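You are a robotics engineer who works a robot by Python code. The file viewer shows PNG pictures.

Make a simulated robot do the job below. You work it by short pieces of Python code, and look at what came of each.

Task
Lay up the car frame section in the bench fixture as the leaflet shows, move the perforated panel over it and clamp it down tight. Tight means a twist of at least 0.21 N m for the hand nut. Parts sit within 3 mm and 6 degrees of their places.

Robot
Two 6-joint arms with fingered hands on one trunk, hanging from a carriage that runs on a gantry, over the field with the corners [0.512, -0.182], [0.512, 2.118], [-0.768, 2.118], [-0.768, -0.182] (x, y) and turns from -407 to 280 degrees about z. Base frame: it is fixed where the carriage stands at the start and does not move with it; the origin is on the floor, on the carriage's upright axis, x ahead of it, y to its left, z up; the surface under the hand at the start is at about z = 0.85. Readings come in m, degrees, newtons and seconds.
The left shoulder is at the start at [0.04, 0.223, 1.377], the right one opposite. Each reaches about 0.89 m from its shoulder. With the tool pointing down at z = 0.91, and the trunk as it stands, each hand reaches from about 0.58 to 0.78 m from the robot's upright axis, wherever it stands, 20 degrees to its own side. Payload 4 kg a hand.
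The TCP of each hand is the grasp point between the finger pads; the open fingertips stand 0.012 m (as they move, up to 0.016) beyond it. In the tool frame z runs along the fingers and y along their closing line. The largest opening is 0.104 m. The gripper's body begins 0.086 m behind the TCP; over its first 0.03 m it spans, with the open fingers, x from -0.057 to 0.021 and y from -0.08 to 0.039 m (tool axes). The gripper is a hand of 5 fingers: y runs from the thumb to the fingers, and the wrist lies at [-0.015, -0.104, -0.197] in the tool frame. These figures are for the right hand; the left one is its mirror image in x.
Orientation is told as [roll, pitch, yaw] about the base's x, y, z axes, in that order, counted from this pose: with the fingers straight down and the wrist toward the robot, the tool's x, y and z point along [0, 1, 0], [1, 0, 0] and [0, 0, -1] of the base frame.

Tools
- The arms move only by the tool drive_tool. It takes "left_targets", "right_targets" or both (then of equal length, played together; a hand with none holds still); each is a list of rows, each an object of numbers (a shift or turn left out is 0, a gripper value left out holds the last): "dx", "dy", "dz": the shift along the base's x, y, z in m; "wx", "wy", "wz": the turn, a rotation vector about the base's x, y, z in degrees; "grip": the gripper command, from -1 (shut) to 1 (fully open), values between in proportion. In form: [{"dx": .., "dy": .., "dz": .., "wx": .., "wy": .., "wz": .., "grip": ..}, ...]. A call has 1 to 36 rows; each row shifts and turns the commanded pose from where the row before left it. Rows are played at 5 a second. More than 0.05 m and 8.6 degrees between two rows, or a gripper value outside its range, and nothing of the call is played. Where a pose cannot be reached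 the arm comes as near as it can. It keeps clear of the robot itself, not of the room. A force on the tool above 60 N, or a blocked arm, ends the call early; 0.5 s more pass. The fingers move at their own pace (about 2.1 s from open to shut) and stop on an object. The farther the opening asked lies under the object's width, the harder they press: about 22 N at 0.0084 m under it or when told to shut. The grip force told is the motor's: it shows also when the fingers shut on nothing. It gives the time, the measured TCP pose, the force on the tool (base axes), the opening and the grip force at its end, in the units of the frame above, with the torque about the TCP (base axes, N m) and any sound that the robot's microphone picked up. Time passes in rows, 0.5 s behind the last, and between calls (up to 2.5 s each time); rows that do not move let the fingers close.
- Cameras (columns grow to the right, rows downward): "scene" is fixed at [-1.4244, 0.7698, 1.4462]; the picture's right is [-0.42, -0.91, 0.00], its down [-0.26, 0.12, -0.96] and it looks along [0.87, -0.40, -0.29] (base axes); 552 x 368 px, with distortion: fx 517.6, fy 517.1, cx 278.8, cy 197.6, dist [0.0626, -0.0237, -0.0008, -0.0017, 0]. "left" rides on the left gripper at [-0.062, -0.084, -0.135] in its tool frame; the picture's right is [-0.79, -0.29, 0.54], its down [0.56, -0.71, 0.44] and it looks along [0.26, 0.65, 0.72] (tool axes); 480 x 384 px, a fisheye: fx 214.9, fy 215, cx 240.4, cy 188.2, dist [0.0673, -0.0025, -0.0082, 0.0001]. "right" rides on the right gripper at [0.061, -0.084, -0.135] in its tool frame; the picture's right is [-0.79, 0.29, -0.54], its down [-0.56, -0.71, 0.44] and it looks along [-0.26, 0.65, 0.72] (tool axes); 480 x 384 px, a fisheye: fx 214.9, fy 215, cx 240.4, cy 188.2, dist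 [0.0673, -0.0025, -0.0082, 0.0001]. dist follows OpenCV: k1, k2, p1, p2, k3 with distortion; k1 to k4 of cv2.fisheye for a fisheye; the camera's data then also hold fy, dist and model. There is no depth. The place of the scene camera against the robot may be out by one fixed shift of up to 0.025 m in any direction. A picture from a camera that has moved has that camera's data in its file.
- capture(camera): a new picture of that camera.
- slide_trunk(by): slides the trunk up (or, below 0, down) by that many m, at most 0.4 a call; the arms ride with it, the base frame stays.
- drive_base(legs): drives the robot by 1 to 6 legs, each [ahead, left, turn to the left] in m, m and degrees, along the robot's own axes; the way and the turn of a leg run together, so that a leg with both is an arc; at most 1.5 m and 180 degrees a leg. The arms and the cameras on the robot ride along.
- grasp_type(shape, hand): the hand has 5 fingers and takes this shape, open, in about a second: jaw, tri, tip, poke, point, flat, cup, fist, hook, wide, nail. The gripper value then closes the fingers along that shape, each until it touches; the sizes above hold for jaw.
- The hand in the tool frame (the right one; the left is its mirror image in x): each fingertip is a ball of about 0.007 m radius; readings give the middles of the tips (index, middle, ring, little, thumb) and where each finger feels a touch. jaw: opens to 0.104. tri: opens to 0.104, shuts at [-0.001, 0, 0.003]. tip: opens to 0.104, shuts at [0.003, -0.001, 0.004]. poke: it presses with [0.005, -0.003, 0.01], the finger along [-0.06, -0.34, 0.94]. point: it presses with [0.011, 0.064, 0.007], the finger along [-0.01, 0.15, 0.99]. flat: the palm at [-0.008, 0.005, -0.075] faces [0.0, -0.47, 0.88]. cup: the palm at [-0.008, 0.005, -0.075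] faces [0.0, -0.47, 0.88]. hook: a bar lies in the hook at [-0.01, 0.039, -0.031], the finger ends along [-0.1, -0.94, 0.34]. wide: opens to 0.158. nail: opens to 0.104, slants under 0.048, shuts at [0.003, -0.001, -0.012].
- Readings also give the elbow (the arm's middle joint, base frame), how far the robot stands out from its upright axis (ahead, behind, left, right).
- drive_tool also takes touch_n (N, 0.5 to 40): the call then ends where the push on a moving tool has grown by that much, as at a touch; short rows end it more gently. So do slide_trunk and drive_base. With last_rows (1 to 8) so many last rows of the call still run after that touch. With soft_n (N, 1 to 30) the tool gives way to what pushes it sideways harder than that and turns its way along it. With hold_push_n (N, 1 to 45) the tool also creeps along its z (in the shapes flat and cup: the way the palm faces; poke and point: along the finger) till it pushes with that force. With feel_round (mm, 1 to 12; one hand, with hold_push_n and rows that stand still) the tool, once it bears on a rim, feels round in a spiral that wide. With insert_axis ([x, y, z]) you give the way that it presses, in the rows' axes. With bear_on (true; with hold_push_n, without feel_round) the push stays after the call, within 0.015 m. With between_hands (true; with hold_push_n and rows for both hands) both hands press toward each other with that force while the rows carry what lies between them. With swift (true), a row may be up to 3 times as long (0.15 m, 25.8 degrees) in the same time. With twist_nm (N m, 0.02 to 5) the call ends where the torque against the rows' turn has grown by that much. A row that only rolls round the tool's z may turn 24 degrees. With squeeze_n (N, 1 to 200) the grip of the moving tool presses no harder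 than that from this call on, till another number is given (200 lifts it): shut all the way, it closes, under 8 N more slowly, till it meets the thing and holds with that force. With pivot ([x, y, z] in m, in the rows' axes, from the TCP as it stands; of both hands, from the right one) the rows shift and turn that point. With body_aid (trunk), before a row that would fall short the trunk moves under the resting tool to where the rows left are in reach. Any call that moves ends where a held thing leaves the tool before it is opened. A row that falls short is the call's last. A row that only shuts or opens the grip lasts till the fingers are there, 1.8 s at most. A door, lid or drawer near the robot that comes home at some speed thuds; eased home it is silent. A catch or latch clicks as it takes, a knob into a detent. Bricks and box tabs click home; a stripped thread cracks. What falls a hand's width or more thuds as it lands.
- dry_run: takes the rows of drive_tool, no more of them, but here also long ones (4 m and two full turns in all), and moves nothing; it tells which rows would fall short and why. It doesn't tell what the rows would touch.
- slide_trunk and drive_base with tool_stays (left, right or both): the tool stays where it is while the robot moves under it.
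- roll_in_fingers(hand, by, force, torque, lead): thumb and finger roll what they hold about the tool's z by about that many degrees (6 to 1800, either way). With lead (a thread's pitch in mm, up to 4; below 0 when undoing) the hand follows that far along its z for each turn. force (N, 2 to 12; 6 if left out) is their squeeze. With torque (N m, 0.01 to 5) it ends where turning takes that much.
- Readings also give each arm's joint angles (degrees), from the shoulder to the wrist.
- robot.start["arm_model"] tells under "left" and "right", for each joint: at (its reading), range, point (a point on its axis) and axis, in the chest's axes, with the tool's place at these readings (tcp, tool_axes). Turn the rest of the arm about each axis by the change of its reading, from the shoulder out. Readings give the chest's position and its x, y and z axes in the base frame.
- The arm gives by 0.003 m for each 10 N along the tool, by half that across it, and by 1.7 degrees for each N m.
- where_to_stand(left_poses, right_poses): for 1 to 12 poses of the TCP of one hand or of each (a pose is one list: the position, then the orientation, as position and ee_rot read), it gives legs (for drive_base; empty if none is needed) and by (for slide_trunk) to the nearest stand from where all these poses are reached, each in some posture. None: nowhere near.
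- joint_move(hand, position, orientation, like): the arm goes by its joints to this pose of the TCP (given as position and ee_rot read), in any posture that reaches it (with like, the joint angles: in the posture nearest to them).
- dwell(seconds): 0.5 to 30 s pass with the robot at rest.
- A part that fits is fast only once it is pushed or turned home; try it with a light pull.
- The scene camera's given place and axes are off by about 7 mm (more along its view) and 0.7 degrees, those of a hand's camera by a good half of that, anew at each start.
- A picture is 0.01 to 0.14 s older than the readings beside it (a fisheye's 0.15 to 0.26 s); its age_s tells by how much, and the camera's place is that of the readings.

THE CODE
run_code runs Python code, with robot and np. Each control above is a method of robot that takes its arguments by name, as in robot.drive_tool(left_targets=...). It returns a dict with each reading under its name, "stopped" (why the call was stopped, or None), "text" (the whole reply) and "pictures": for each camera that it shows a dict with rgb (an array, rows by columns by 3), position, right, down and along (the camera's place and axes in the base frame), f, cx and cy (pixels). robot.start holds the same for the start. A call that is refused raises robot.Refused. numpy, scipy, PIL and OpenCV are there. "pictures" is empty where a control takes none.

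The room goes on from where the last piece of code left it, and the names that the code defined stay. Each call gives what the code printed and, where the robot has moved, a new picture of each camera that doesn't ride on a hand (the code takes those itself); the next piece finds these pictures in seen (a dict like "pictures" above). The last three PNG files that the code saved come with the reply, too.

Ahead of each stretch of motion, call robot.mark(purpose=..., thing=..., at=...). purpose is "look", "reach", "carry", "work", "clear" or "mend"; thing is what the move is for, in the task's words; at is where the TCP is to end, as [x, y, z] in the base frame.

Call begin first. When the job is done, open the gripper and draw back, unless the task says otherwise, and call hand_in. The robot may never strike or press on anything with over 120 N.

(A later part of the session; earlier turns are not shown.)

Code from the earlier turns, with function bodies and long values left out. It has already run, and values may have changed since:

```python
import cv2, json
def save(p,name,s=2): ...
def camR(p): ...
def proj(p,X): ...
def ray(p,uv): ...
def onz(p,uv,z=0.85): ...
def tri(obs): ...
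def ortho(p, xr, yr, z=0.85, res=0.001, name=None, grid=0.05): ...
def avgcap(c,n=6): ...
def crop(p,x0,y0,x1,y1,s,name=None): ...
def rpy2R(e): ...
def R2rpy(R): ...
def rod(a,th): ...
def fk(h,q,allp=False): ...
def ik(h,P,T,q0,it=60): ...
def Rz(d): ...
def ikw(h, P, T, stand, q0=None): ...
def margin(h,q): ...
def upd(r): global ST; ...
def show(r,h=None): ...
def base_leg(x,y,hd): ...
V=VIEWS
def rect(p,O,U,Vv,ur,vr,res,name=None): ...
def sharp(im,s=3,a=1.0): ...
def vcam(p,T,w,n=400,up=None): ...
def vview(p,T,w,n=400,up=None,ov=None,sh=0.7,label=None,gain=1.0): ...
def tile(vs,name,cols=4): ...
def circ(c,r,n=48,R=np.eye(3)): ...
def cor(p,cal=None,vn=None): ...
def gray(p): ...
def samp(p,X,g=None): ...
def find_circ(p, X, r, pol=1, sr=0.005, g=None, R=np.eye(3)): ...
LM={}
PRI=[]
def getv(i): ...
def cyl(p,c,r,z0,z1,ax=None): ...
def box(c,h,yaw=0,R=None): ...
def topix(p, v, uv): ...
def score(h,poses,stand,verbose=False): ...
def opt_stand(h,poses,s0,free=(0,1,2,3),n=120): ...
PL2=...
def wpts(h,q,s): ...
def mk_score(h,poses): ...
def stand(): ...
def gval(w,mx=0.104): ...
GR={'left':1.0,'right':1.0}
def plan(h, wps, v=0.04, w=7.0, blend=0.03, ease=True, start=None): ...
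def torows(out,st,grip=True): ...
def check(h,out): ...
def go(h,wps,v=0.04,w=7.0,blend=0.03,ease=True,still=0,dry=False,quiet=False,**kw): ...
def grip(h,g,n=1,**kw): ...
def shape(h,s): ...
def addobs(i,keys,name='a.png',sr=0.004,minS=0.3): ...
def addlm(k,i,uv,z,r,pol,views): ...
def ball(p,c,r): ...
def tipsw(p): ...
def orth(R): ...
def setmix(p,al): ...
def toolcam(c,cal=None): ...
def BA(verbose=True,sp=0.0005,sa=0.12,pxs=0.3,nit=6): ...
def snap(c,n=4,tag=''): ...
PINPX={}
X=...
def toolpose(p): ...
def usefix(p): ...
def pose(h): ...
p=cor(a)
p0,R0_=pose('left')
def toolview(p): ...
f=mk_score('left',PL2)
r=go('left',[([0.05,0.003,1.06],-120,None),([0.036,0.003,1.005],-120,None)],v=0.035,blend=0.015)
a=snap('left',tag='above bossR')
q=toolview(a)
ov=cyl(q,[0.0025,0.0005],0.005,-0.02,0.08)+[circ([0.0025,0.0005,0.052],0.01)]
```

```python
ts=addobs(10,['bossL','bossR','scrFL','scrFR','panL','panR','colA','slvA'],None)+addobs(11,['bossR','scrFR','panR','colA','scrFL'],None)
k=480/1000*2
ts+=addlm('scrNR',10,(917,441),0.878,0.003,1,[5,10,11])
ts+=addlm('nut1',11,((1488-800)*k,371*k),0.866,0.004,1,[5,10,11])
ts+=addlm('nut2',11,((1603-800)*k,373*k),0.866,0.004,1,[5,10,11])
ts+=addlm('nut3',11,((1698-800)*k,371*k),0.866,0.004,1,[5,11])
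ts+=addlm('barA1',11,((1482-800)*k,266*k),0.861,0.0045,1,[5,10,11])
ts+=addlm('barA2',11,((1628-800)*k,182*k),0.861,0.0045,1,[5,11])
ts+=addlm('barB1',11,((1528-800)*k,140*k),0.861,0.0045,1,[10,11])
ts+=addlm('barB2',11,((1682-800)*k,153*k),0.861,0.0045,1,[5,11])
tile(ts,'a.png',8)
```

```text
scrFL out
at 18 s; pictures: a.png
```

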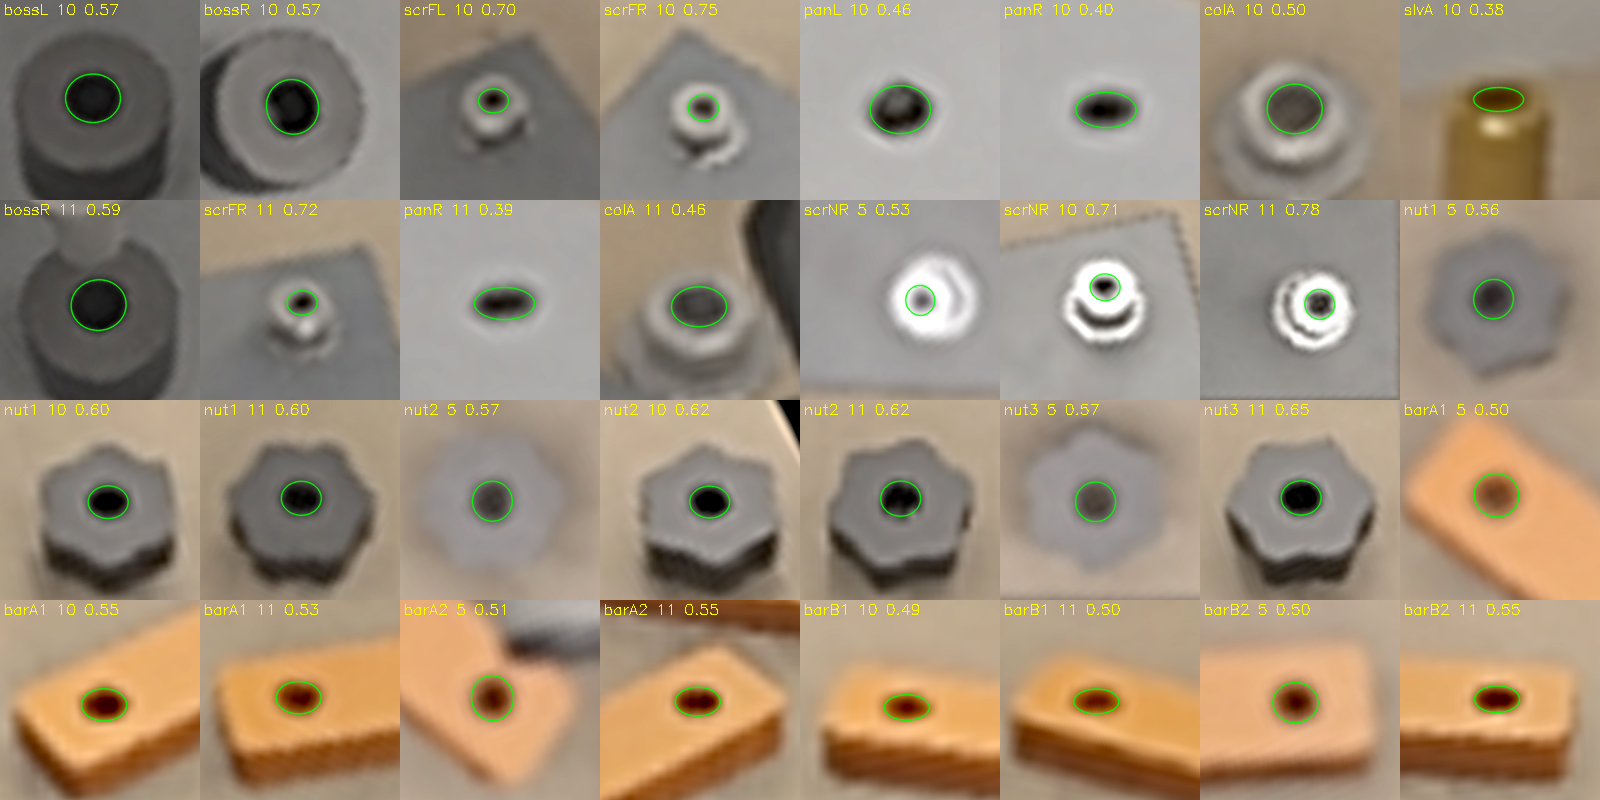

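```python
PRI.append(lambda L:[(L['scrNR'][2]-L['scrFL'][2])/0.0002,(L['nut1'][2]-L['nut2'][2])/0.0002,(L['nut3'][2]-L['nut2'][2])/0.0002]+[(L[k][2]-L['barA1'][2])/0.0002 for k in('barA2','barB1','barB2')])
BA()
ts=[]
for i in (8,9,10,11):
    q=toolview(V[i]); ov=cyl(q,[0.0018,0.0003],0.005,0.0,0.052)[1:]+[circ([0.0018,0.0003,0.052],0.01),circ([0.0018,0.0003,0.082],0.005)]
    ts.append(vview(q,[0,0,0.06],0.05,400,up=np.array([0,0,-1.]),ov=ov,gain=1.3))
for i in (8,9,10,11):
    q=toolview(V[i]); ts.append(vview(q,[0,0,0.06],0.05,400,up=np.array([0,0,-1.]),gain=1.3))
tile(ts,'a.png',4)
```

```text
left [ 2.68  1.25 -0.64  0.25  0.26 -0.11] sd [0.54 0.57 1.08 0.11 0.1  0.09]
right [ 2.03  1.52  3.85  0.04 -0.04 -0.14] sd [0.98 0.92 1.5  0.16 0.18 0.11]
v 0 [-0.17  0.36  0.18  0.03  0.04 -0.08] n 6 rms 0.19 []
v 1 [ 0.06 -0.02 -0.13 -0.05 -0.02 -0.  ] n 7 rms 0.13 []
v 2 [ 0.2  -0.56 -0.02 -0.12 -0.03 -0.05] n 9 rms 0.11 []
v 3 [ 0.08 -0.3   0.23 -0.04 -0.09 -0.02] n 8 rms 0.11 []
v 4 [ 0.46  0.53 -0.26  0.1  -0.1  -0.01] n 11 rms 0.18 []
v 5 [ 0.05  0.35 -0.23  0.12 -0.01  0.05] n 11 rms 0.14 []
v 6 [-1.29  0.31 -0.39  0.03  0.31 -0.15] n 11 rms 0.16 []
v 7 [-0.55  0.51  0.62  0.04  0.02 -0.03] n 5 rms 0.27 []
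v 8 [ 0.42 -0.41 -0.49 -0.02 -0.02  0.01] n 5 rms 0.19 []
v 9 [ 1.15 -0.41  0.25 -0.11 -0.27  0.27] n 11 rms 0.20 []
v 10 [-0.55 -0.34  0.17 -0.06  0.08  0.05] n 13 rms 0.09 []
v 11 [ 0.14 -0.02  0.07  0.03 -0.01 -0.03] n 12 rms 0.11 []
bossL [0.3059 0.0027 0.8952] [0.5 0.6 1.4] 5
bossR [0.0361 0.0021 0.8952] [0.6 0.9 1.4] 4
scrFL [ 0.3612 -0.0772  0.8765] [0.7 0.7 1.5] 7
scrFR [-0.0187 -0.0782  0.8766] [0.7 1.1 1.5] 4
brA [ 0.5905 -0.0952  0.8515] [1.1 0.7 1.5] 6
brB [ 0.6579 -0.0029  0.8515] [1.2 0.7 1.5] 4
slvA [ 0.6906 -0.1477  0.8908] [1.5 0.8 1.5] 5
slvB [0.4338 0.0902 0.8908] [0.6 0.5 1.5] 4
chL [ 0.524  -0.2183  0.8538] [1.3 1.  2.1] 2
panL [ 0.0353 -0.187   0.8729] [0.7 1.3 1.7] 4
panR [-0.2308 -0.2348  0.8719] [1.5 2.  2. ] 4
colA [ 0.1535 -0.1223  0.8652] [0.6 1.  1.6] 5
scrNL [0.3608 0.0827 0.8765] [0.6 0.5 1.5] 3
sp1 [0.5689 0.0214 0.8507] [0.9 0.6 1.4] 4
sp2 [0.5838 0.0399 0.8507] [1.  0.6 1.4] 6
sp3 [ 0.3668 -0.1487  0.8506] [0.8 0.8 1.4] 6
sp4 [ 0.3759 -0.1337  0.8507] [0.8 0.8 1.4] 7
sp5 [ 0.423  -0.0269  0.8507] [0.7 0.6 1.4] 6
sp6 [ 0.2074 -0.1987  0.8507] [0.8 1.1 1.4] 3
scrNR [-0.0188  0.082   0.8765] [0.7 0.9 1.5] 3
nut1 [-0.0893 -0.0174  0.8683] [0.8 1.1 1.6] 3
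nut2 [-0.1149  0.0559  0.8683] [0.9 1.1 1.6] 3
nut3 [-0.1385  0.1125  0.8683] [1.  1.1 1.6] 2
barA1 [-0.1789 -0.0684  0.8621] [1.1 1.4 1.8] 3
barA2 [-0.2992  0.0217  0.8621] [1.5 1.4 1.8] 2
barB1 [-0.3472 -0.0895  0.8621] [1.9 1.7 1.8] 2
barB2 [-0.3511  0.061   0.8621] [1.7 1.5 1.8] 2
at 18 s; pictures: a.png
```

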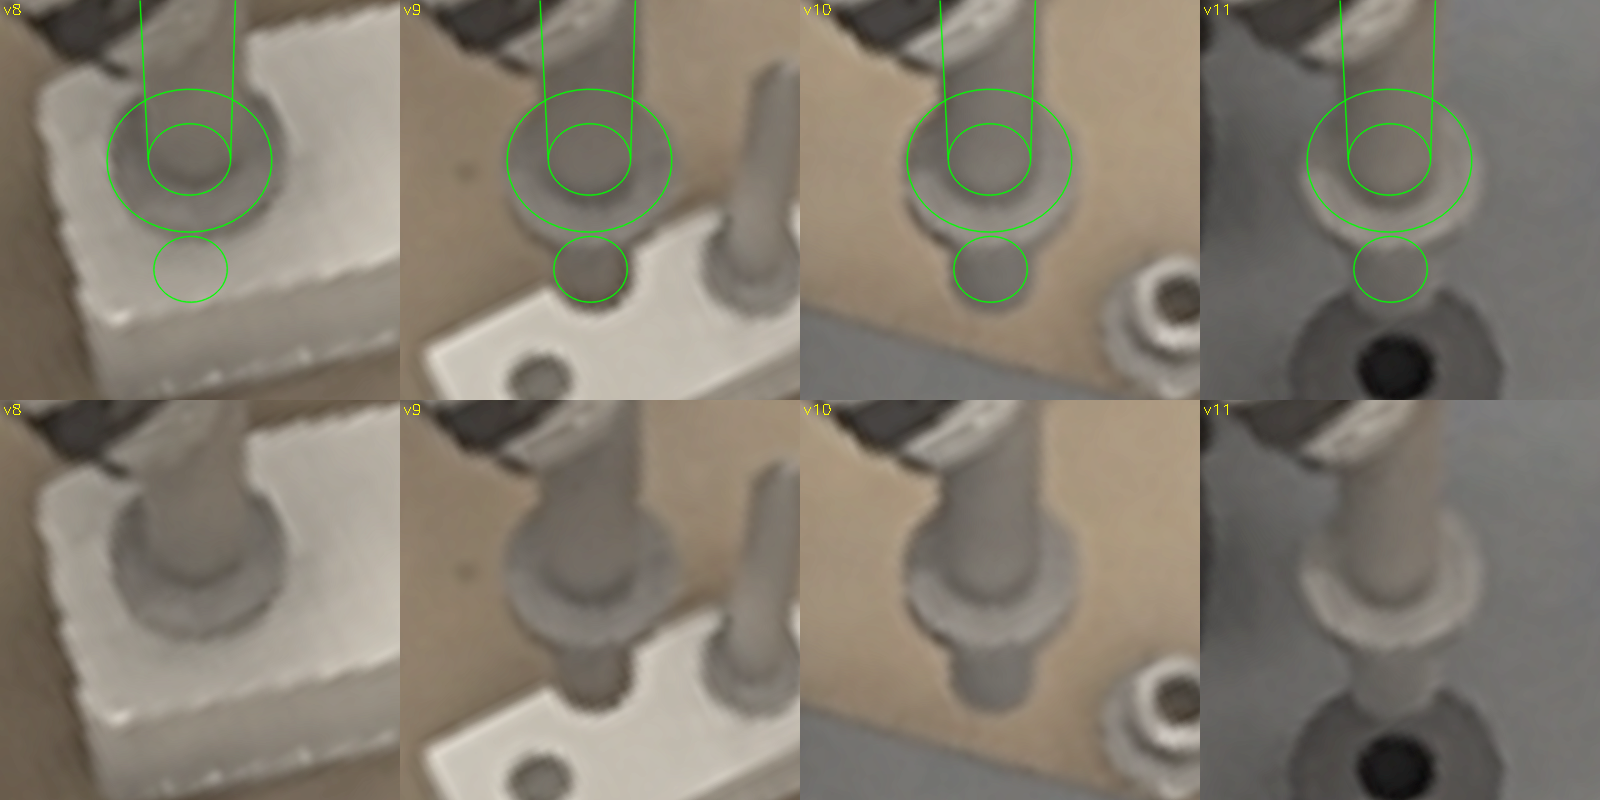

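```python
usefix(V[11])
PT=np.array([0.0011,-0.0002,0.083]); R=rpy2R([0,0,-120])
tgt=LM['bossR']+[0,0,0.004]-R@PT; print(tgt)
r=go('left',[(tgt,-120,None)],v=0.012,touch_n=4)
a=snap('left',tag='pin at bossR'); ts=addobs(a['id'],['scrFR','scrNR','nut1','nut2','nut3','barA1','barA2','barB1','barB2','colA'],'b.png'); BA(False); usefix(a)
p=cor(a); tp,tR=toolpose(a); tip=tp+tR@PT; print('tip-boss',(tip-LM['bossR'])*1000)
ov=[circ(LM['bossR'],0.0055),circ(LM['bossR'],0.016),(circ(tip,0.005),(255,0,0)),(circ(tp+tR@[0.0013,0,0.052],0.011),(255,0,0))]
tile([vview(p,LM['bossR']+[0,0,0.01],0.06,600,up=np.array([0,0,1.]),ov=o,gain=1.5) for o in (ov,None)],'a.png',2)
```

```text
true pose [0.0358 0.0016 1.0069] [   0.0644   -0.1854 -119.8752] read [0.0362, 0.0024, 1.0068] [0.0, -0.2, -119.8]
[0.0351 0.0024 0.9822]
check: rows 4 margin 13 err 0.0000 maxx 0.43 elbow z 1.08 wrist 76 [ 25. -10.   0.  87. -19. -76.  15.]
stopped: None; time_s: 19.9; robot x, y, heading: [0.2979, 0.5979, -134.7]; chest position: [0.3011, 0.5966, 1.3764]; left_position: [0.0354, 0.0022, 0.9822]; left_ee_rot: [-0.1, 0.4, -120.0]; left_force: [0.1, -0.5, -1.4]; left_wrist_torque: [-0.02, -0.02, 0.01]; left_finger_gap: 0.0049; left_grip_force: 15.3; left_joint angles: [24.9, -10.2, 0.0, 86.9, -19.3, -76.3, 14.7]
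  + left_touch [[-0.0034, 0.0038, 0.0028], [0.0073, 0.0038, 0.0043], None, None, [0.0002, -0.0049, 0.0014]]
  + left joints allow a turn about the tool's z of [130.0, -110.0]
left [ 2.65  1.25 -0.52  0.26  0.27 -0.1 ] sd [0.53 0.57 1.08 0.11 0.09 0.08]
right [ 2.    1.55  3.91  0.03 -0.03 -0.13] sd [0.97 0.91 1.48 0.16 0.17 0.11]
v 11 [ 0.18  0.14 -0.05  0.05 -0.02 -0.04] n 12 rms 0.12 []
v 12 [-0.14 -0.37  0.34 -0.05  0.02  0.03] n 10 rms 0.11 []
bossL [0.306  0.0027 0.895 ] [0.5 0.6 1.4] 5
bossR [0.0361 0.0021 0.895 ] [0.5 0.9 1.4] 4
sp1 [0.5691 0.0213 0.8505] [0.9 0.6 1.4] 4
true pose [0.0343 0.0031 0.9815] [  -0.0636    0.2988 -119.8886] read [0.0354, 0.0022, 0.9822] [-0.1, 0.4, -120.0]
tip-boss [-0.6714  0.9759  3.4618]
at 20 s; pictures: scene, b.png, a.png
```

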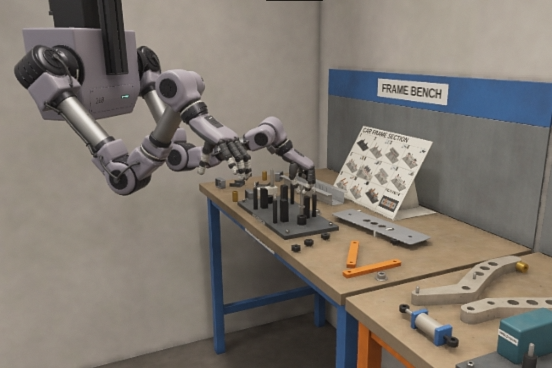

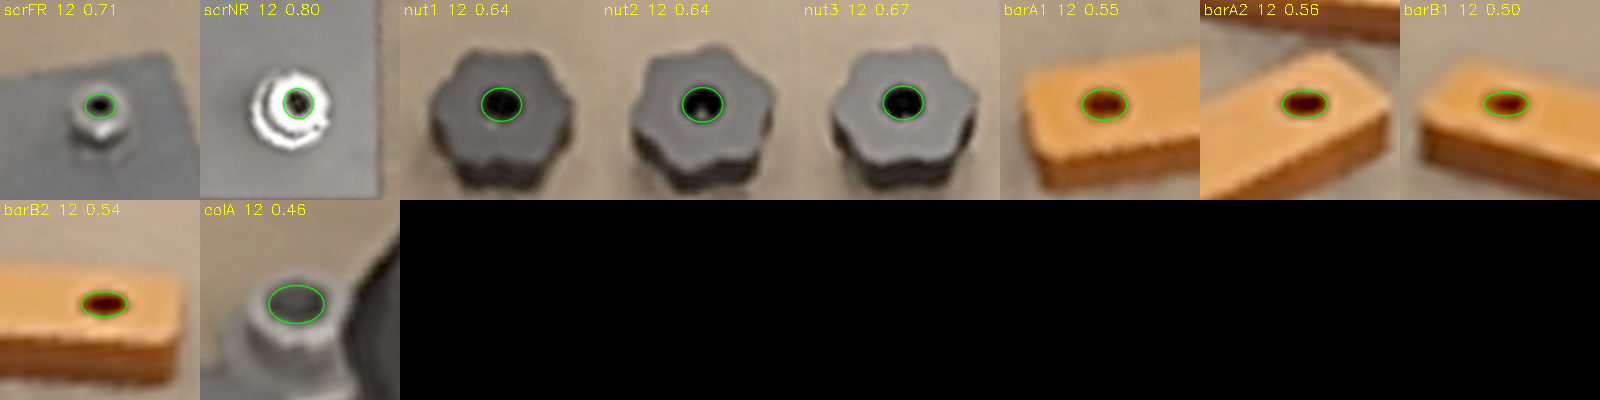

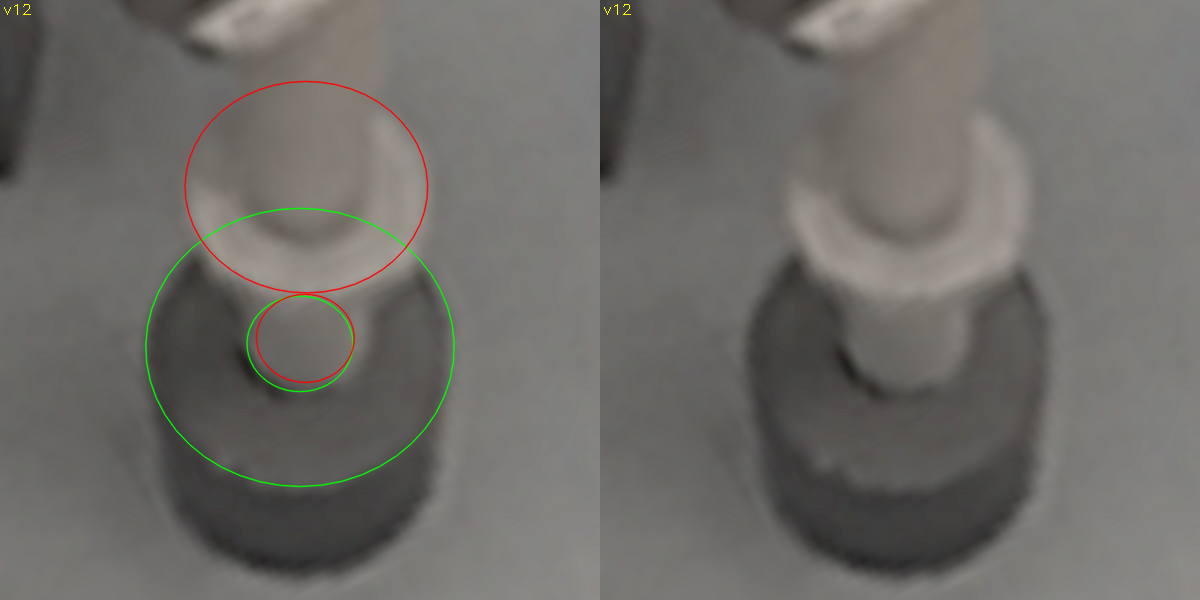

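```python
p0,_=pose('left'); c=np.array([0.0008,-0.0011,0])
r=go('left',[(p0+c+[0,0,-0.001],None,None),(p0+c+[0,0,-0.035],None,None)],v=0.004,blend=0,ease=False,touch_n=4); print(r['text'][:300])
a=snap('left',tag='pin in bossR'); p=cor(a)
tile([vview(p,LM['bossR']+[0,0,0.02],0.1,600,up=np.array([0,0,1.]),gain=1.5)],'a.png',1)
```

```text
check: rows 9 margin 13 err 0.0000 maxx 0.43 elbow z 1.08 wrist 71 [ 23.  -9.   0.  83. -19. -71.  16.]
stopped: stopped in row 4 (left hand): the force on the tool changed by as much as was asked; the commanded pose now lies on the row's line, as far along as the tool got; time_s: 21.1; robot x, y, heading: [0.2979, 0.5979, -134.7]; chest position: [0.3011, 0.5964, 1.3763]; left_position: [0.0368, 0.0026, 0.9758]; left_ee_rot: [-0.1, 0.3, -120.0]; left_force: [-0.3, -0.4, 0.4]; left_wrist_torque: [0.0, -0.01, 0.02]; left_finger_gap: 0.0056; left_grip_force: 15.2; left_joint angles: [24.6, -9.9, 0.0, 86.3, -19.1, -75.4, 14.9]
  + left_touch [[-0.0027, 0.004, 0.0031], [0.0063, 0.0038, 0.0051], None, None, [0.0021, -0.0054, 0.0021]]
  + left joints allow a turn about the tool's z of [120.0, -110.0]
  + stopped in row 4 (left hand) the force on the tool changed by as much as was asked; the commanded pose now lies on the row's line, as far along as the tool got
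time_s: 21.1
left_position: [0.0368, 0.0026, 0.9758]
left_ee_rot: [-0.1, 0.3, -120.0]
left_force: [-0.3, -0.4, 0.4]
left_wrist_torque: [0.0, -0.01, 0.02]
left_finger_gap: 0.0056
left_grip_force: 15.2
left_shape: tri
left_fingertips: [[-0.0068, 0.0069, 0.0031], [0.0095, 0.0066, 0.003], [0.0268, -0.00
at 21 s; pictures: scene, a.png
```

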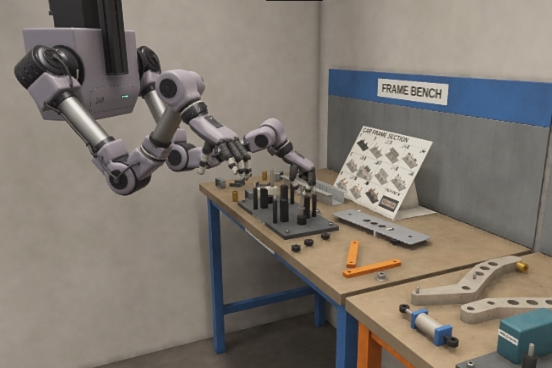

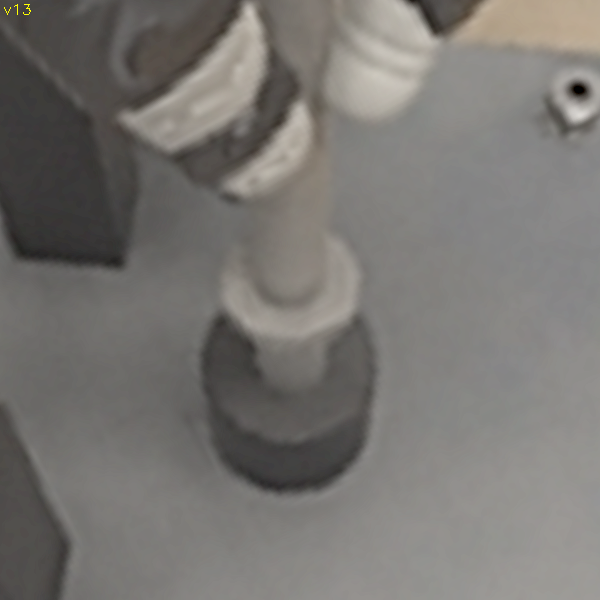

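```python
ts=addobs(a['id'],['scrFR','scrNR','nut1','nut2','nut3','barA1','barA2','barB1','barB2'],None); BA(False); usefix(a)
p=cor(a); tp,tR=toolpose(a); tip=tp+tR@PT; print('tip-boss',(tip-LM['bossR'])*1000)
ov=[circ(LM['bossR'],0.006),circ(LM['bossR'],0.016),(circ(tip,0.0055),(255,0,0)),(circ(tp+tR@[0.0013,0,0.052],0.011),(255,0,0))]
q=[toolview(V[i]) for i in (12,13)]
tile([vview(p,LM['bossR']+[0,0,0.01],0.06,600,up=np.array([0,0,1.]),ov=o,gain=1.5) for o in (ov,None)]+[vview(x,[0,0,0.045],0.08,600,up=np.array([0,0,-1.]),gain=1.5) for x in q],'a.png',2)
```

```text
left [ 2.59  1.16 -0.42  0.26  0.28 -0.08] sd [0.52 0.56 1.08 0.11 0.09 0.08]
right [ 1.91  1.46  3.92 -0.01 -0.04 -0.1 ] sd [0.97 0.91 1.47 0.16 0.17 0.11]
v 12 [ 0.2  -0.17  0.31 -0.04  0.01  0.01] n 10 rms 0.11 []
v 13 [-1.   -0.59  0.22 -0.04  0.07  0.08] n 9 rms 0.13 []
bossL [0.3061 0.0027 0.8952] [0.5 0.6 1.4] 5
bossR [0.0364 0.0023 0.8951] [0.5 0.9 1.4] 4
sp1 [0.5691 0.0212 0.8506] [0.9 0.6 1.4] 4
true pose [0.0354 0.0019 0.9762] [  -0.0959    0.2285 -119.8895] read [0.0368, 0.0026, 0.9758] [-0.1, 0.3, -120.0]
tip-boss [ 0.0674 -0.4348 -1.9823]
at 21 s; pictures: a.png
```

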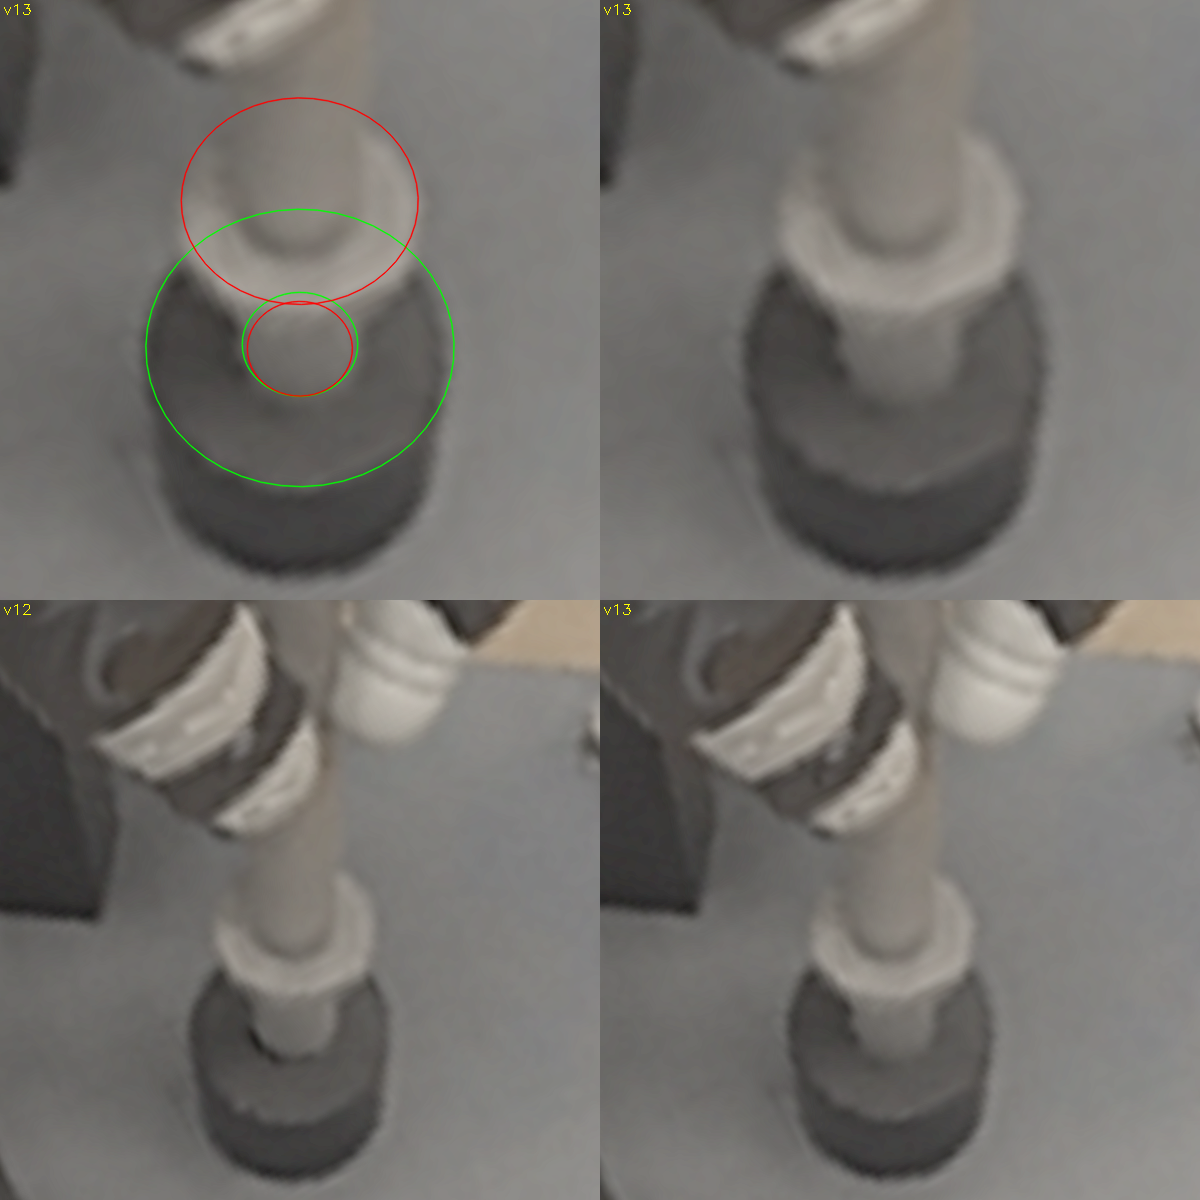

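```python
robot.mark(purpose='work',thing='first locating pin',at=[0.036,0.002,0.951])
r=upd(robot.drive_tool(left_targets=[dict(dx=0)]*10,hold_push_n=10,feel_round=3)); show(r,'left')
a=snap('left',tag='pin in bossR'); p=cor(a)
tile([vview(p,LM['bossR']+[0,0,0.02],0.1,600,up=np.array([0,0,1.]),gain=1.5)],'a.png',1)
```

```text
stopped: stopped in row 10 (left hand): it sank and bears again, or is held from two sides; the commanded pose is now the measured one; time_s: 29.6; robot x, y, heading: [0.2979, 0.5979, -134.7]; chest position: [0.301, 0.5964, 1.3762]; left_position: [0.0344, -0.0056, 0.9678]; left_ee_rot: [-0.5, 1.2, -119.7]; left_force: [-0.2, 0.6, 1.4]; left_wrist_torque: [0.0, -0.01, 0.04]; left_finger_gap: 0.0064; left_grip_force: 15.1; left_joint angles: [25.6, -8.5, 0.0, 83.7, -17.2, -74.6, 15.6]
  + left_mean force [-0.19, -0.36, 4.11]
  + left_touch [[-0.003, 0.0032, 0.0025], [0.007, 0.0033, 0.0026], None, None, [0.0016, -0.0063, 0.0023]]
  + right_mean force [0.02, -0.02, 0.03]
  + left joints allow a turn about the tool's z of [110.0, -100.0]
  + the left tool went since the first touch [0.0002, -0.0069, -0.0079]
  + stopped in row 10 (left hand) it sank and bears again, or is held from two sides; the commanded pose is now the measured one
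at 30 s; pictures: scene, a.png
```

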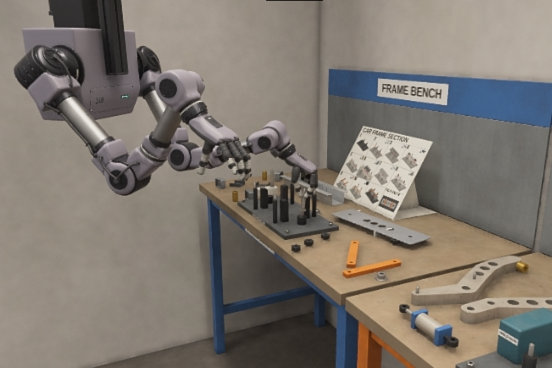

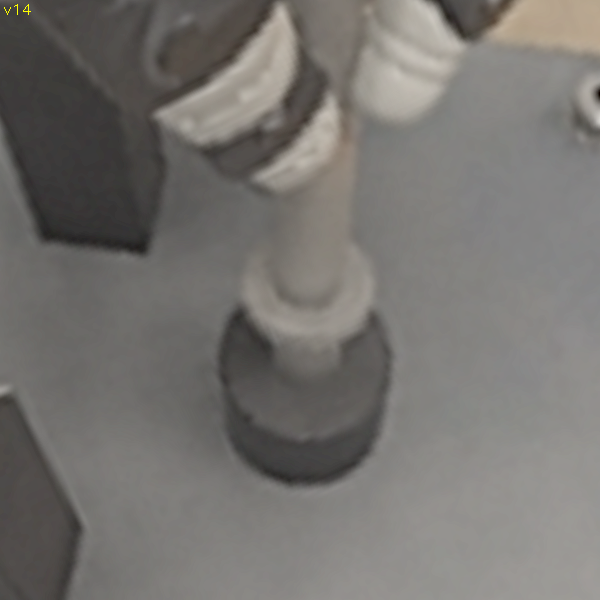

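```python
ts=addobs(a['id'],['scrFR','scrNR','nut1','nut2','nut3','barA1','barA2','barB1','barB2'],None); BA(False); usefix(a)
p=cor(a); tp,tR=toolpose(a); g=tp+tR@[0.002,-0.001,0.002]; d=LM['bossR']-g; print(d*1000); d/=np.linalg.norm(d)
Rp=np.array([np.cross([0,1,0],d),[0,1,0],d]).T; Rp[:,1]=np.cross(d,Rp[:,0])
ov=[circ(LM['bossR'],0.006),circ(LM['bossR'],0.016),(circ(g+0.05*d,0.011,R=Rp),(255,0,0)),(circ(g+0.05*d,0.0055,R=Rp),(255,0,0))]
q=[toolview(V[i]) for i in (13,14)]
S1=avgcap('scene',6); S1['cam']='scene'; S1['id']='S'
tile([vview(p,LM['bossR']+[0,0,0.01],0.06,530,up=np.array([0,0,1.]),ov=o,gain=1.5) for o in (ov,None)]+[vview(S1,[0.036,0,0.94],0.2,530,gain=1.5)]+[vview(x,[0,0,0.025],0.11,530,up=np.array([0,0,-1.]),gain=1.5) for x in q],'a.png',3)
```

```text
left [ 2.57  1.24 -0.4   0.28  0.29 -0.08] sd [0.52 0.56 1.08 0.11 0.09 0.08]
right [ 1.94  1.52  3.87 -0.   -0.02 -0.11] sd [0.97 0.91 1.47 0.16 0.17 0.11]
v 13 [-1.2  -0.52  0.17 -0.03  0.06  0.08] n 9 rms 0.15 []
v 14 [ 0.8  -0.29  0.19 -0.06  0.02 -0.03] n 9 rms 0.11 []
bossL [0.3061 0.0027 0.895 ] [0.5 0.6 1.4] 5
bossR [0.0363 0.0023 0.8949] [0.5 0.9 1.4] 4
sp1 [0.5692 0.0212 0.8504] [0.9 0.6 1.4] 4
true pose [ 0.0345 -0.0059  0.9678] [  -0.4559    1.1105 -119.8225] read [0.0344, -0.0056, 0.9678] [-0.5, 1.2, -119.7]
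[ -0.4487   8.3693 -70.8385]
at 30 s; pictures: a.png
```

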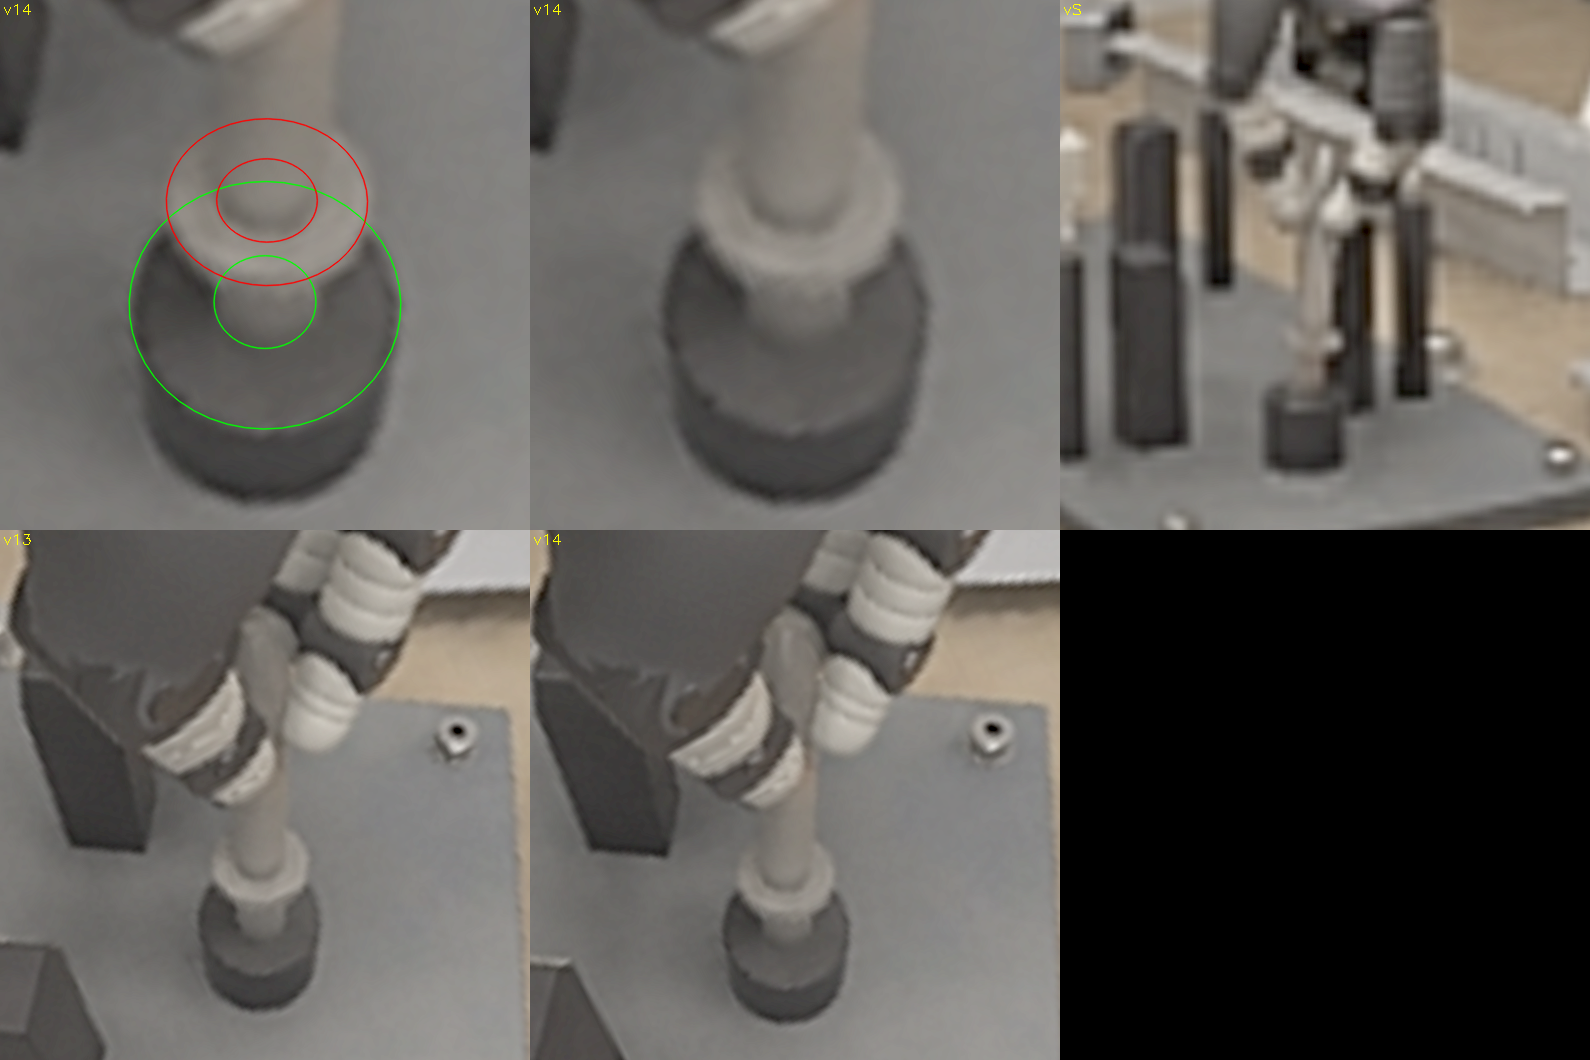

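```python
robot.mark(purpose='mend',thing='first locating pin',at=[0.0347,0.0025,0.951])
R=rpy2R([0,0,-120]); t=LM['bossR']-R@[0.002,-0.0005,0]; 
r=go('left',[([t[0],t[1],0.968],-120,None),([t[0],t[1],0.947],-120,None)],v=0.004,blend=0,ease=False,touch_n=10)
a=snap('left',tag='pin in bossR'); ts=addobs(a['id'],['scrFR','scrNR','nut1','nut2','nut3','barA1','barA2','barB1','barB2'],None); BA(False); usefix(a); p=cor(a)
tile([vview(p,LM['bossR']+[0,0,0.02],0.1,600,up=np.array([0,0,1.]),gain=1.5)],'a.png',1)
```

```text
check: rows 8 margin 13 err 0.0000 maxx 0.43 elbow z 1.08 wrist 71 [ 23. -10.   0.  83. -19. -71.  16.]
stopped: None; time_s: 31.7; robot x, y, heading: [0.2979, 0.5979, -134.7]; chest position: [0.301, 0.5962, 1.3765]; left_position: [0.0336, 0.0011, 0.9507]; left_ee_rot: [0.0, 0.1, -119.7]; left_force: [0.1, 1.1, 8.8]; left_wrist_torque: [-0.04, -0.04, -0.01]; left_finger_gap: 0.0046; left_grip_force: 15.4; left_joint angles: [23.4, -9.6, 0.0, 82.9, -19.4, -70.8, 16.4]
  + left_touch [[-0.0028, 0.0029, 0.0031], [0.0058, 0.0042, 0.007], None, None, [0.0012, -0.0066, 0.0024]]
  + left joints allow a turn about the tool's z of [120.0, -100.0]
left [ 2.57  1.3  -0.52  0.29  0.29 -0.08] sd [0.51 0.56 1.07 0.11 0.09 0.08]
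right [ 1.94  1.54  3.77  0.   -0.02 -0.11] sd [0.97 0.9  1.46 0.16 0.17 0.11]
v 14 [ 0.72 -0.34  0.24 -0.06  0.03 -0.02] n 9 rms 0.11 []
v 15 [ 0.4   0.24 -0.27  0.01 -0.03 -0.05] n 9 rms 0.08 []
bossL [0.306  0.0027 0.8951] [0.5 0.6 1.4] 5
bossR [0.0362 0.0024 0.895 ] [0.5 0.9 1.4] 4
sp1 [0.5691 0.0212 0.8505] [0.9 0.6 1.4] 4
true pose [0.0339 0.0018 0.9501] [   0.041     0.1063 -119.7252] read [0.0336, 0.0011, 0.9507] [0.0, 0.1, -119.7]
at 32 s; pictures: scene, a.png
```

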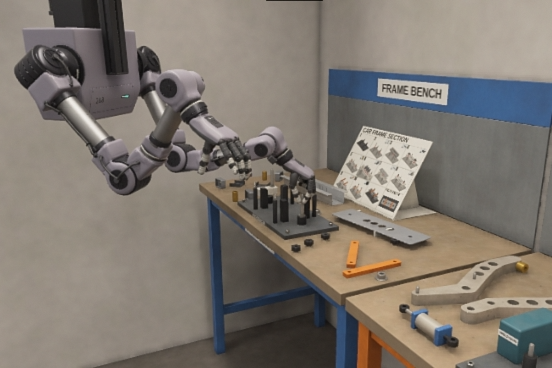

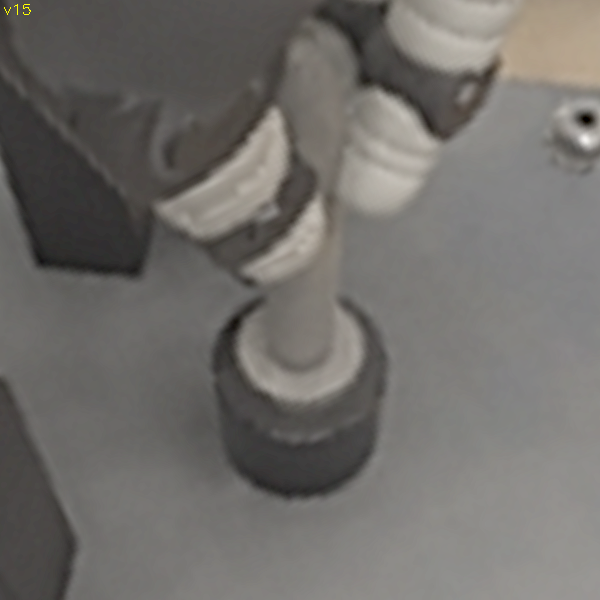

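```python
robot.mark(purpose='clear',thing='first locating pin',at=[0.034,0.002,1.01])
r=upd(robot.drive_tool(left_targets=[dict(dz=0.002,grip=gval(0.03)),dict(dx=0),dict(dx=0)])); GR['left']=gval(0.03); show(r,'left')
robot.mark(purpose='reach',thing='second locating pin',at=[0.468,-0.086,0.938])
p0,_=pose('left')
r=go('left',[([p0[0],p0[1],1.025],None,None),([0.25,-0.03,1.04],-105,None),([0.468,-0.0865,1.03],-85,None),([0.468,-0.0865,0.985],-85,None)],v=0.04,blend=0.015)
a=snap('left',tag='above pinA'); ts=addobs(a['id'],['bossL','scrFL','scrNL','slvB','sp1','sp2','sp3','sp4','sp5','sp6','colA'],'b.png'); BA(False); usefix(a)
p=cor(a); ov=[(ball(p,t,0.007),(255,0,0)) for t in tipsw(p)]
X,e=tri([(cor(V[i]),uv) for i,uv in PINPX['pinAc']]); LM['pinAc']=X; print(X)
ov+=cyl(p,X,0.0055,X[2],X[2]+0.073)+[circ(X,0.011)]
tile([vview(p,[0.47,-0.087,0.93],0.14,800,ov=ov,gain=1.3),cv2.resize(a['rgb'],(1000,800))],'a.png',2)
```

```text
stopped: None; time_s: 32.7; robot x, y, heading: [0.2979, 0.5979, -134.7]; chest position: [0.3011, 0.5965, 1.3763]; left_position: [0.0354, 0.0013, 0.9465]; left_ee_rot: [0.1, -0.1, -120.2]; left_force: [-0.1, -0.4, -0.1]; left_wrist_torque: [-0.02, -0.01, -0.01]; left_finger_gap: 0.0157; left_grip_force: 0.0; left_joint angles: [23.1, -9.4, 0.0, 83.0, -18.9, -70.5, 15.9]
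  + left_mean force [-0.41, 0.56, 1.81]
  + right_mean force [-0.35, -0.13, -0.12]
  + left joints allow a turn about the tool's z of [120.0, -100.0]
check: rows 16 margin 13 err 0.1503 maxx 0.67 elbow z 1.06 wrist 49 [-45.  87.   0. 114.  27. -49. 103.]
Traceback (most recent call last):
  File "code38", line 6, in <module>
    r=go('left',[([p0[0],p0[1],1.025],None,None),([0.25,-0.03,1.04],-105,None),([0.468,-0.0865,1.03],-85,None),([0.468,-0.0865,0.985],-85,None)],v=0.04,blend=0.015)
  File "code17", line 55, in go
    assert ok,'unreachable'
           ^^
AssertionError: unreachable
at 33 s; pictures: scene
```

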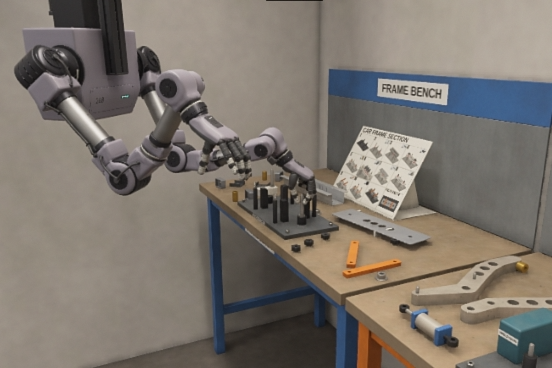

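```python
for z in(1.0,1.02):
  for yw in(-60,-85,-110):
    print(z,yw,end=' '); q,e=ikw('left',[0.468,-0.0865,z],rpy2R([0,0,yw]),stand()); print(q.round(0),round(e,4))
def mk_score(h,poses):
    cache={}
    def f(s,verbose=False):
        ms=[]
        for j,(x,y,z,yw) in enumerate(poses):
            q,e=ikw(h,[x,y,z],rpy2R([0,0,yw]),s,cache.get(j))
            if e<1e-3 and q[5]<0 and q[3]>10 and q[1]<70: cache[j]=q
            W=wpts(h,q,s); wall=(0.835-W[:,0].max()-0.09)*300
            m=min(margin(h,q),-q[5]-10,q[3]-20,wall+10,65-q[1]) if e<1e-3 else -40-e*300
            ms.append(m)
            if verbose: print((x,y,z,yw),round(m,1),q.round(0),'elbow',W[2].round(2))
        ms=np.array(ms); return -(-3*np.log(np.exp(-ms/3).sum()))
    return f
PL3=[(0.468,-0.087,0.94,-70),(0.468,-0.087,1.02,-70),(0.306,0.003,1.02,-80),(0.387,-0.225,0.89,-86),(0.387,-0.225,1.0,-86),(0.17,0.003,1.04,-90),(0.17,0.003,0.94,-90)]
print(mk_score('left',PL3)(stand(),True))
s=opt_stand('left',PL3,stand(),free=(0,1,2))
```

```text
1.0 -60 [-28.  74.   0. 113.  27. -80. 108.] 0.0
1.0 -85 [-34.  79.   0. 115.  30. -59.  91.] 0.0788
1.0 -110 [-35.  84.   0. 119.  58. -33.  46.] 0.241
1.02 -60 [-27.  75.   0. 116.  30. -83. 109.] 0.0339
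1.02 -85 [-31.  81.   0. 122.  39. -60.  85.] 0.1678
1.02 -110 [-24.  75.   0. 127.  72. -48.  32.] 0.3291
(0.468, -0.087, 0.94, -70) 8.9 [-22.  56.   0. 105.  14. -72.  88.] elbow [0.67 0.24 1.19]
(0.468, -0.087, 1.02, -70) -60.5 [-27.  72.   0. 118.  30. -78.  99.] elbow [0.68 0.19 1.27]
(0.306, 0.003, 1.02, -80) 13.2 [   1.   19.    0.  122.  -12. -102.   53.] elbow [0.48 0.31 1.05]
(0.387, -0.225, 0.89, -86) 31.6 [ 21.  33.   0.  59.   8. -54.  41.] elbow [0.48 0.19 1.12]
(0.387, -0.225, 1.0, -86) 23.6 [ 19.  41.   0.  78.  15. -72.  42.] elbow [0.51 0.17 1.14]
(0.17, 0.003, 1.04, -90) 18.6 [ 18.  -4.   0. 107. -29. -96.  34.] elbow [0.32 0.33 1.06]
(0.17, 0.003, 0.94, -90) 19.9 [ 11.  -3.   0.  97. -28. -81.  42.] elbow [0.35 0.36 1.04]
60.457373066009794
stand [   0.4357    0.6243 -140.4511    1.3763]
(0.468, -0.087, 0.94, -70) 28.5 [ -0.  36.   0.  97.   1. -85.  75.] elbow [0.66 0.25 1.1 ]
(0.468, -0.087, 1.02, -70) 19.4 [  0.  46.   0. 107.  10. -95.  77.] elbow [0.68 0.22 1.14]
(0.306, 0.003, 1.02, -80) 15.5 [  16.    7.    0.  104.  -25. -100.   51.] elbow [0.48 0.31 1.06]
(0.387, -0.225, 0.89, -86) 19.3 [ 36.  27.   0.  39.  -4. -50.  45.] elbow [0.49 0.18 1.15]
(0.387, -0.225, 1.0, -86) 33.3 [ 34.  32.   0.  62.   2. -71.  42.] elbow [0.52 0.17 1.15]
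(0.17, 0.003, 1.04, -90) 17.4 [ 32.  -6.   0.  85. -33. -91.  44.] elbow [0.37 0.32 1.1 ]
(0.17, 0.003, 0.94, -90) 18.1 [ 26.  -5.   0.  74. -33. -77.  52.] elbow [0.39 0.34 1.08]
at 33 s; pictures: none, as the robot has not moved
```

```python
print(mk_score('left',PL3)([0.42,0.61,-135,1.3765],True))
p0,_=pose('left')
r=go('left',[([p0[0],p0[1],1.02],None,None),([0.33,-0.09,1.025],-75,None)],v=0.04,blend=0.012)
r=upd(robot.drive_base(legs=[base_leg(0.42,0.61,-135)])); show(r,'left')
r=go('left',[([0.468,-0.0865,0.995],-70,None)],v=0.03)
a=snap('left',tag='above pinA'); ts=addobs(a['id'],['bossL','scrFL','scrNL','slvB','sp1','sp2','sp3','sp4','sp5','sp6','colA'],'b.png'); BA(False); usefix(a)
p=cor(a); ov=[(ball(p,t,0.007),(255,0,0)) for t in tipsw(p)]
X,e=tri([(cor(V[i]),uv) for i,uv in PINPX['pinAc']]); LM['pinAc']=X; print(X)
ov+=cyl(p,X,0.0055,X[2],X[2]+0.073)+[circ(X,0.011)]
tile([vview(p,[0.47,-0.087,0.93],0.14,800,ov=ov,gain=1.3),cv2.resize(a['rgb'],(1000,800))],'a.png',2)
```

```text
(0.468, -0.087, 0.94, -70) 30.3 [  5.  28.   0.  96.  -5. -85.  66.] elbow [0.63 0.27 1.08]
(0.468, -0.087, 1.02, -70) 17.9 [  8.  34.   0. 105.   1. -97.  65.] elbow [0.64 0.24 1.1 ]
(0.306, 0.003, 1.02, -80) 18.6 [ 18.  -1.   0. 103. -31. -96.  45.] elbow [0.45 0.33 1.06]
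(0.387, -0.225, 0.89, -86) 19.6 [ 38.  21.   0.  40.  -8. -50.  43.] elbow [0.48 0.18 1.14]
(0.387, -0.225, 1.0, -86) 39.8 [ 37.  25.   0.  62.  -2. -71.  39.] elbow [0.5  0.17 1.14]
(0.17, 0.003, 1.04, -90) 10.2 [ 31. -13.   0.  84. -38. -88.  41.] elbow [0.35 0.34 1.11]
(0.17, 0.003, 0.94, -90) 11.8 [ 26. -11.   0.  74. -38. -75.  50.] elbow [0.38 0.35 1.09]
-8.466122460984419
check: rows 11 margin 13 err 0.0000 maxx 0.50 elbow z 1.06 wrist 73 [  9.  31.   0. 107.  -1. -97.  60.]
stopped: None; time_s: 35.5; robot x, y, heading: [0.2978, 0.5979, -134.7]; chest position: [0.301, 0.5965, 1.3764]; left_position: [0.3302, -0.0866, 1.0262]; left_ee_rot: [-0.3, 0.1, -75.0]; left_force: [0.0, -0.6, 0.6]; left_wrist_torque: [0.03, -0.04, 0.04]; left_finger_gap: 0.0308; left_grip_force: 0.1; left_joint angles: [8.3, 31.2, 0.0, 108.3, -0.4, -97.5, 60.4]
  + left joints allow a turn about the tool's z of [150.0, -40.0]
stopped: None; time_s: 37.0; robot x, y, heading: [0.4215, 0.6074, -135.2]; chest position: [0.4228, 0.6091, 1.3773]; left_position: [0.4462, -0.0738, 1.0261]; left_ee_rot: [-0.3, 0.1, -75.5]; left_force: [0.6, -0.7, -0.2]; left_wrist_torque: [0.03, 0.03, 0.01]; left_finger_gap: 0.0308; left_grip_force: 0.1; left_joint angles: [8.3, 31.2, 0.0, 108.2, -0.5, -97.4, 60.3]
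check: rows 3 margin 19 err 0.0000 maxx 0.63 elbow z 1.09 wrist 93 [  7.  32.   0. 103.  -2. -93.  65.]
stopped: None; time_s: 38.0; robot x, y, heading: [0.422, 0.6075, -135.2]; chest position: [0.4228, 0.6092, 1.3773]; left_position: [0.4691, -0.087, 0.9961]; left_ee_rot: [0.0, 0.1, -70.2]; left_force: [-0.2, 0.7, 0.0]; left_wrist_torque: [-0.01, 0.0, -0.01]; left_finger_gap: 0.0308; left_grip_force: 0.2; left_joint angles: [6.4, 32.4, 0.0, 102.9, -1.0, -93.4, 65.6]
  + left joints allow a turn about the tool's z of [160.0, -40.0]
bossL out
scrNL out
slvB out
colA out
left [ 2.57  1.27 -0.79  0.3   0.3  -0.06] sd [0.51 0.55 1.03 0.1  0.09 0.08]
right [ 1.87  1.52  3.5  -0.03 -0.01 -0.11] sd [0.97 0.9  1.43 0.15 0.17 0.11]
v 15 [ 0.39  0.24 -0.26  0.01 -0.03 -0.05] n 9 rms 0.08 []
v 16 [ 0.1   0.57  0.32  0.09 -0.01  0.03] n 7 rms 0.12 []
bossL [0.3059 0.0028 0.8953] [0.5 0.6 1.3] 5
bossR [0.0361 0.0026 0.8953] [0.5 0.8 1.3] 4
sp1 [0.5689 0.021  0.8507] [0.9 0.5 1.3] 5
true pose [ 0.4683 -0.0873  0.9953] [  0.0074   0.2029 -70.1724] read [0.4691, -0.087, 0.9961] [0.0, 0.1, -70.2]
[ 0.4706 -0.0873  0.8845]
at 38 s; pictures: scene, b.png, a.png
```

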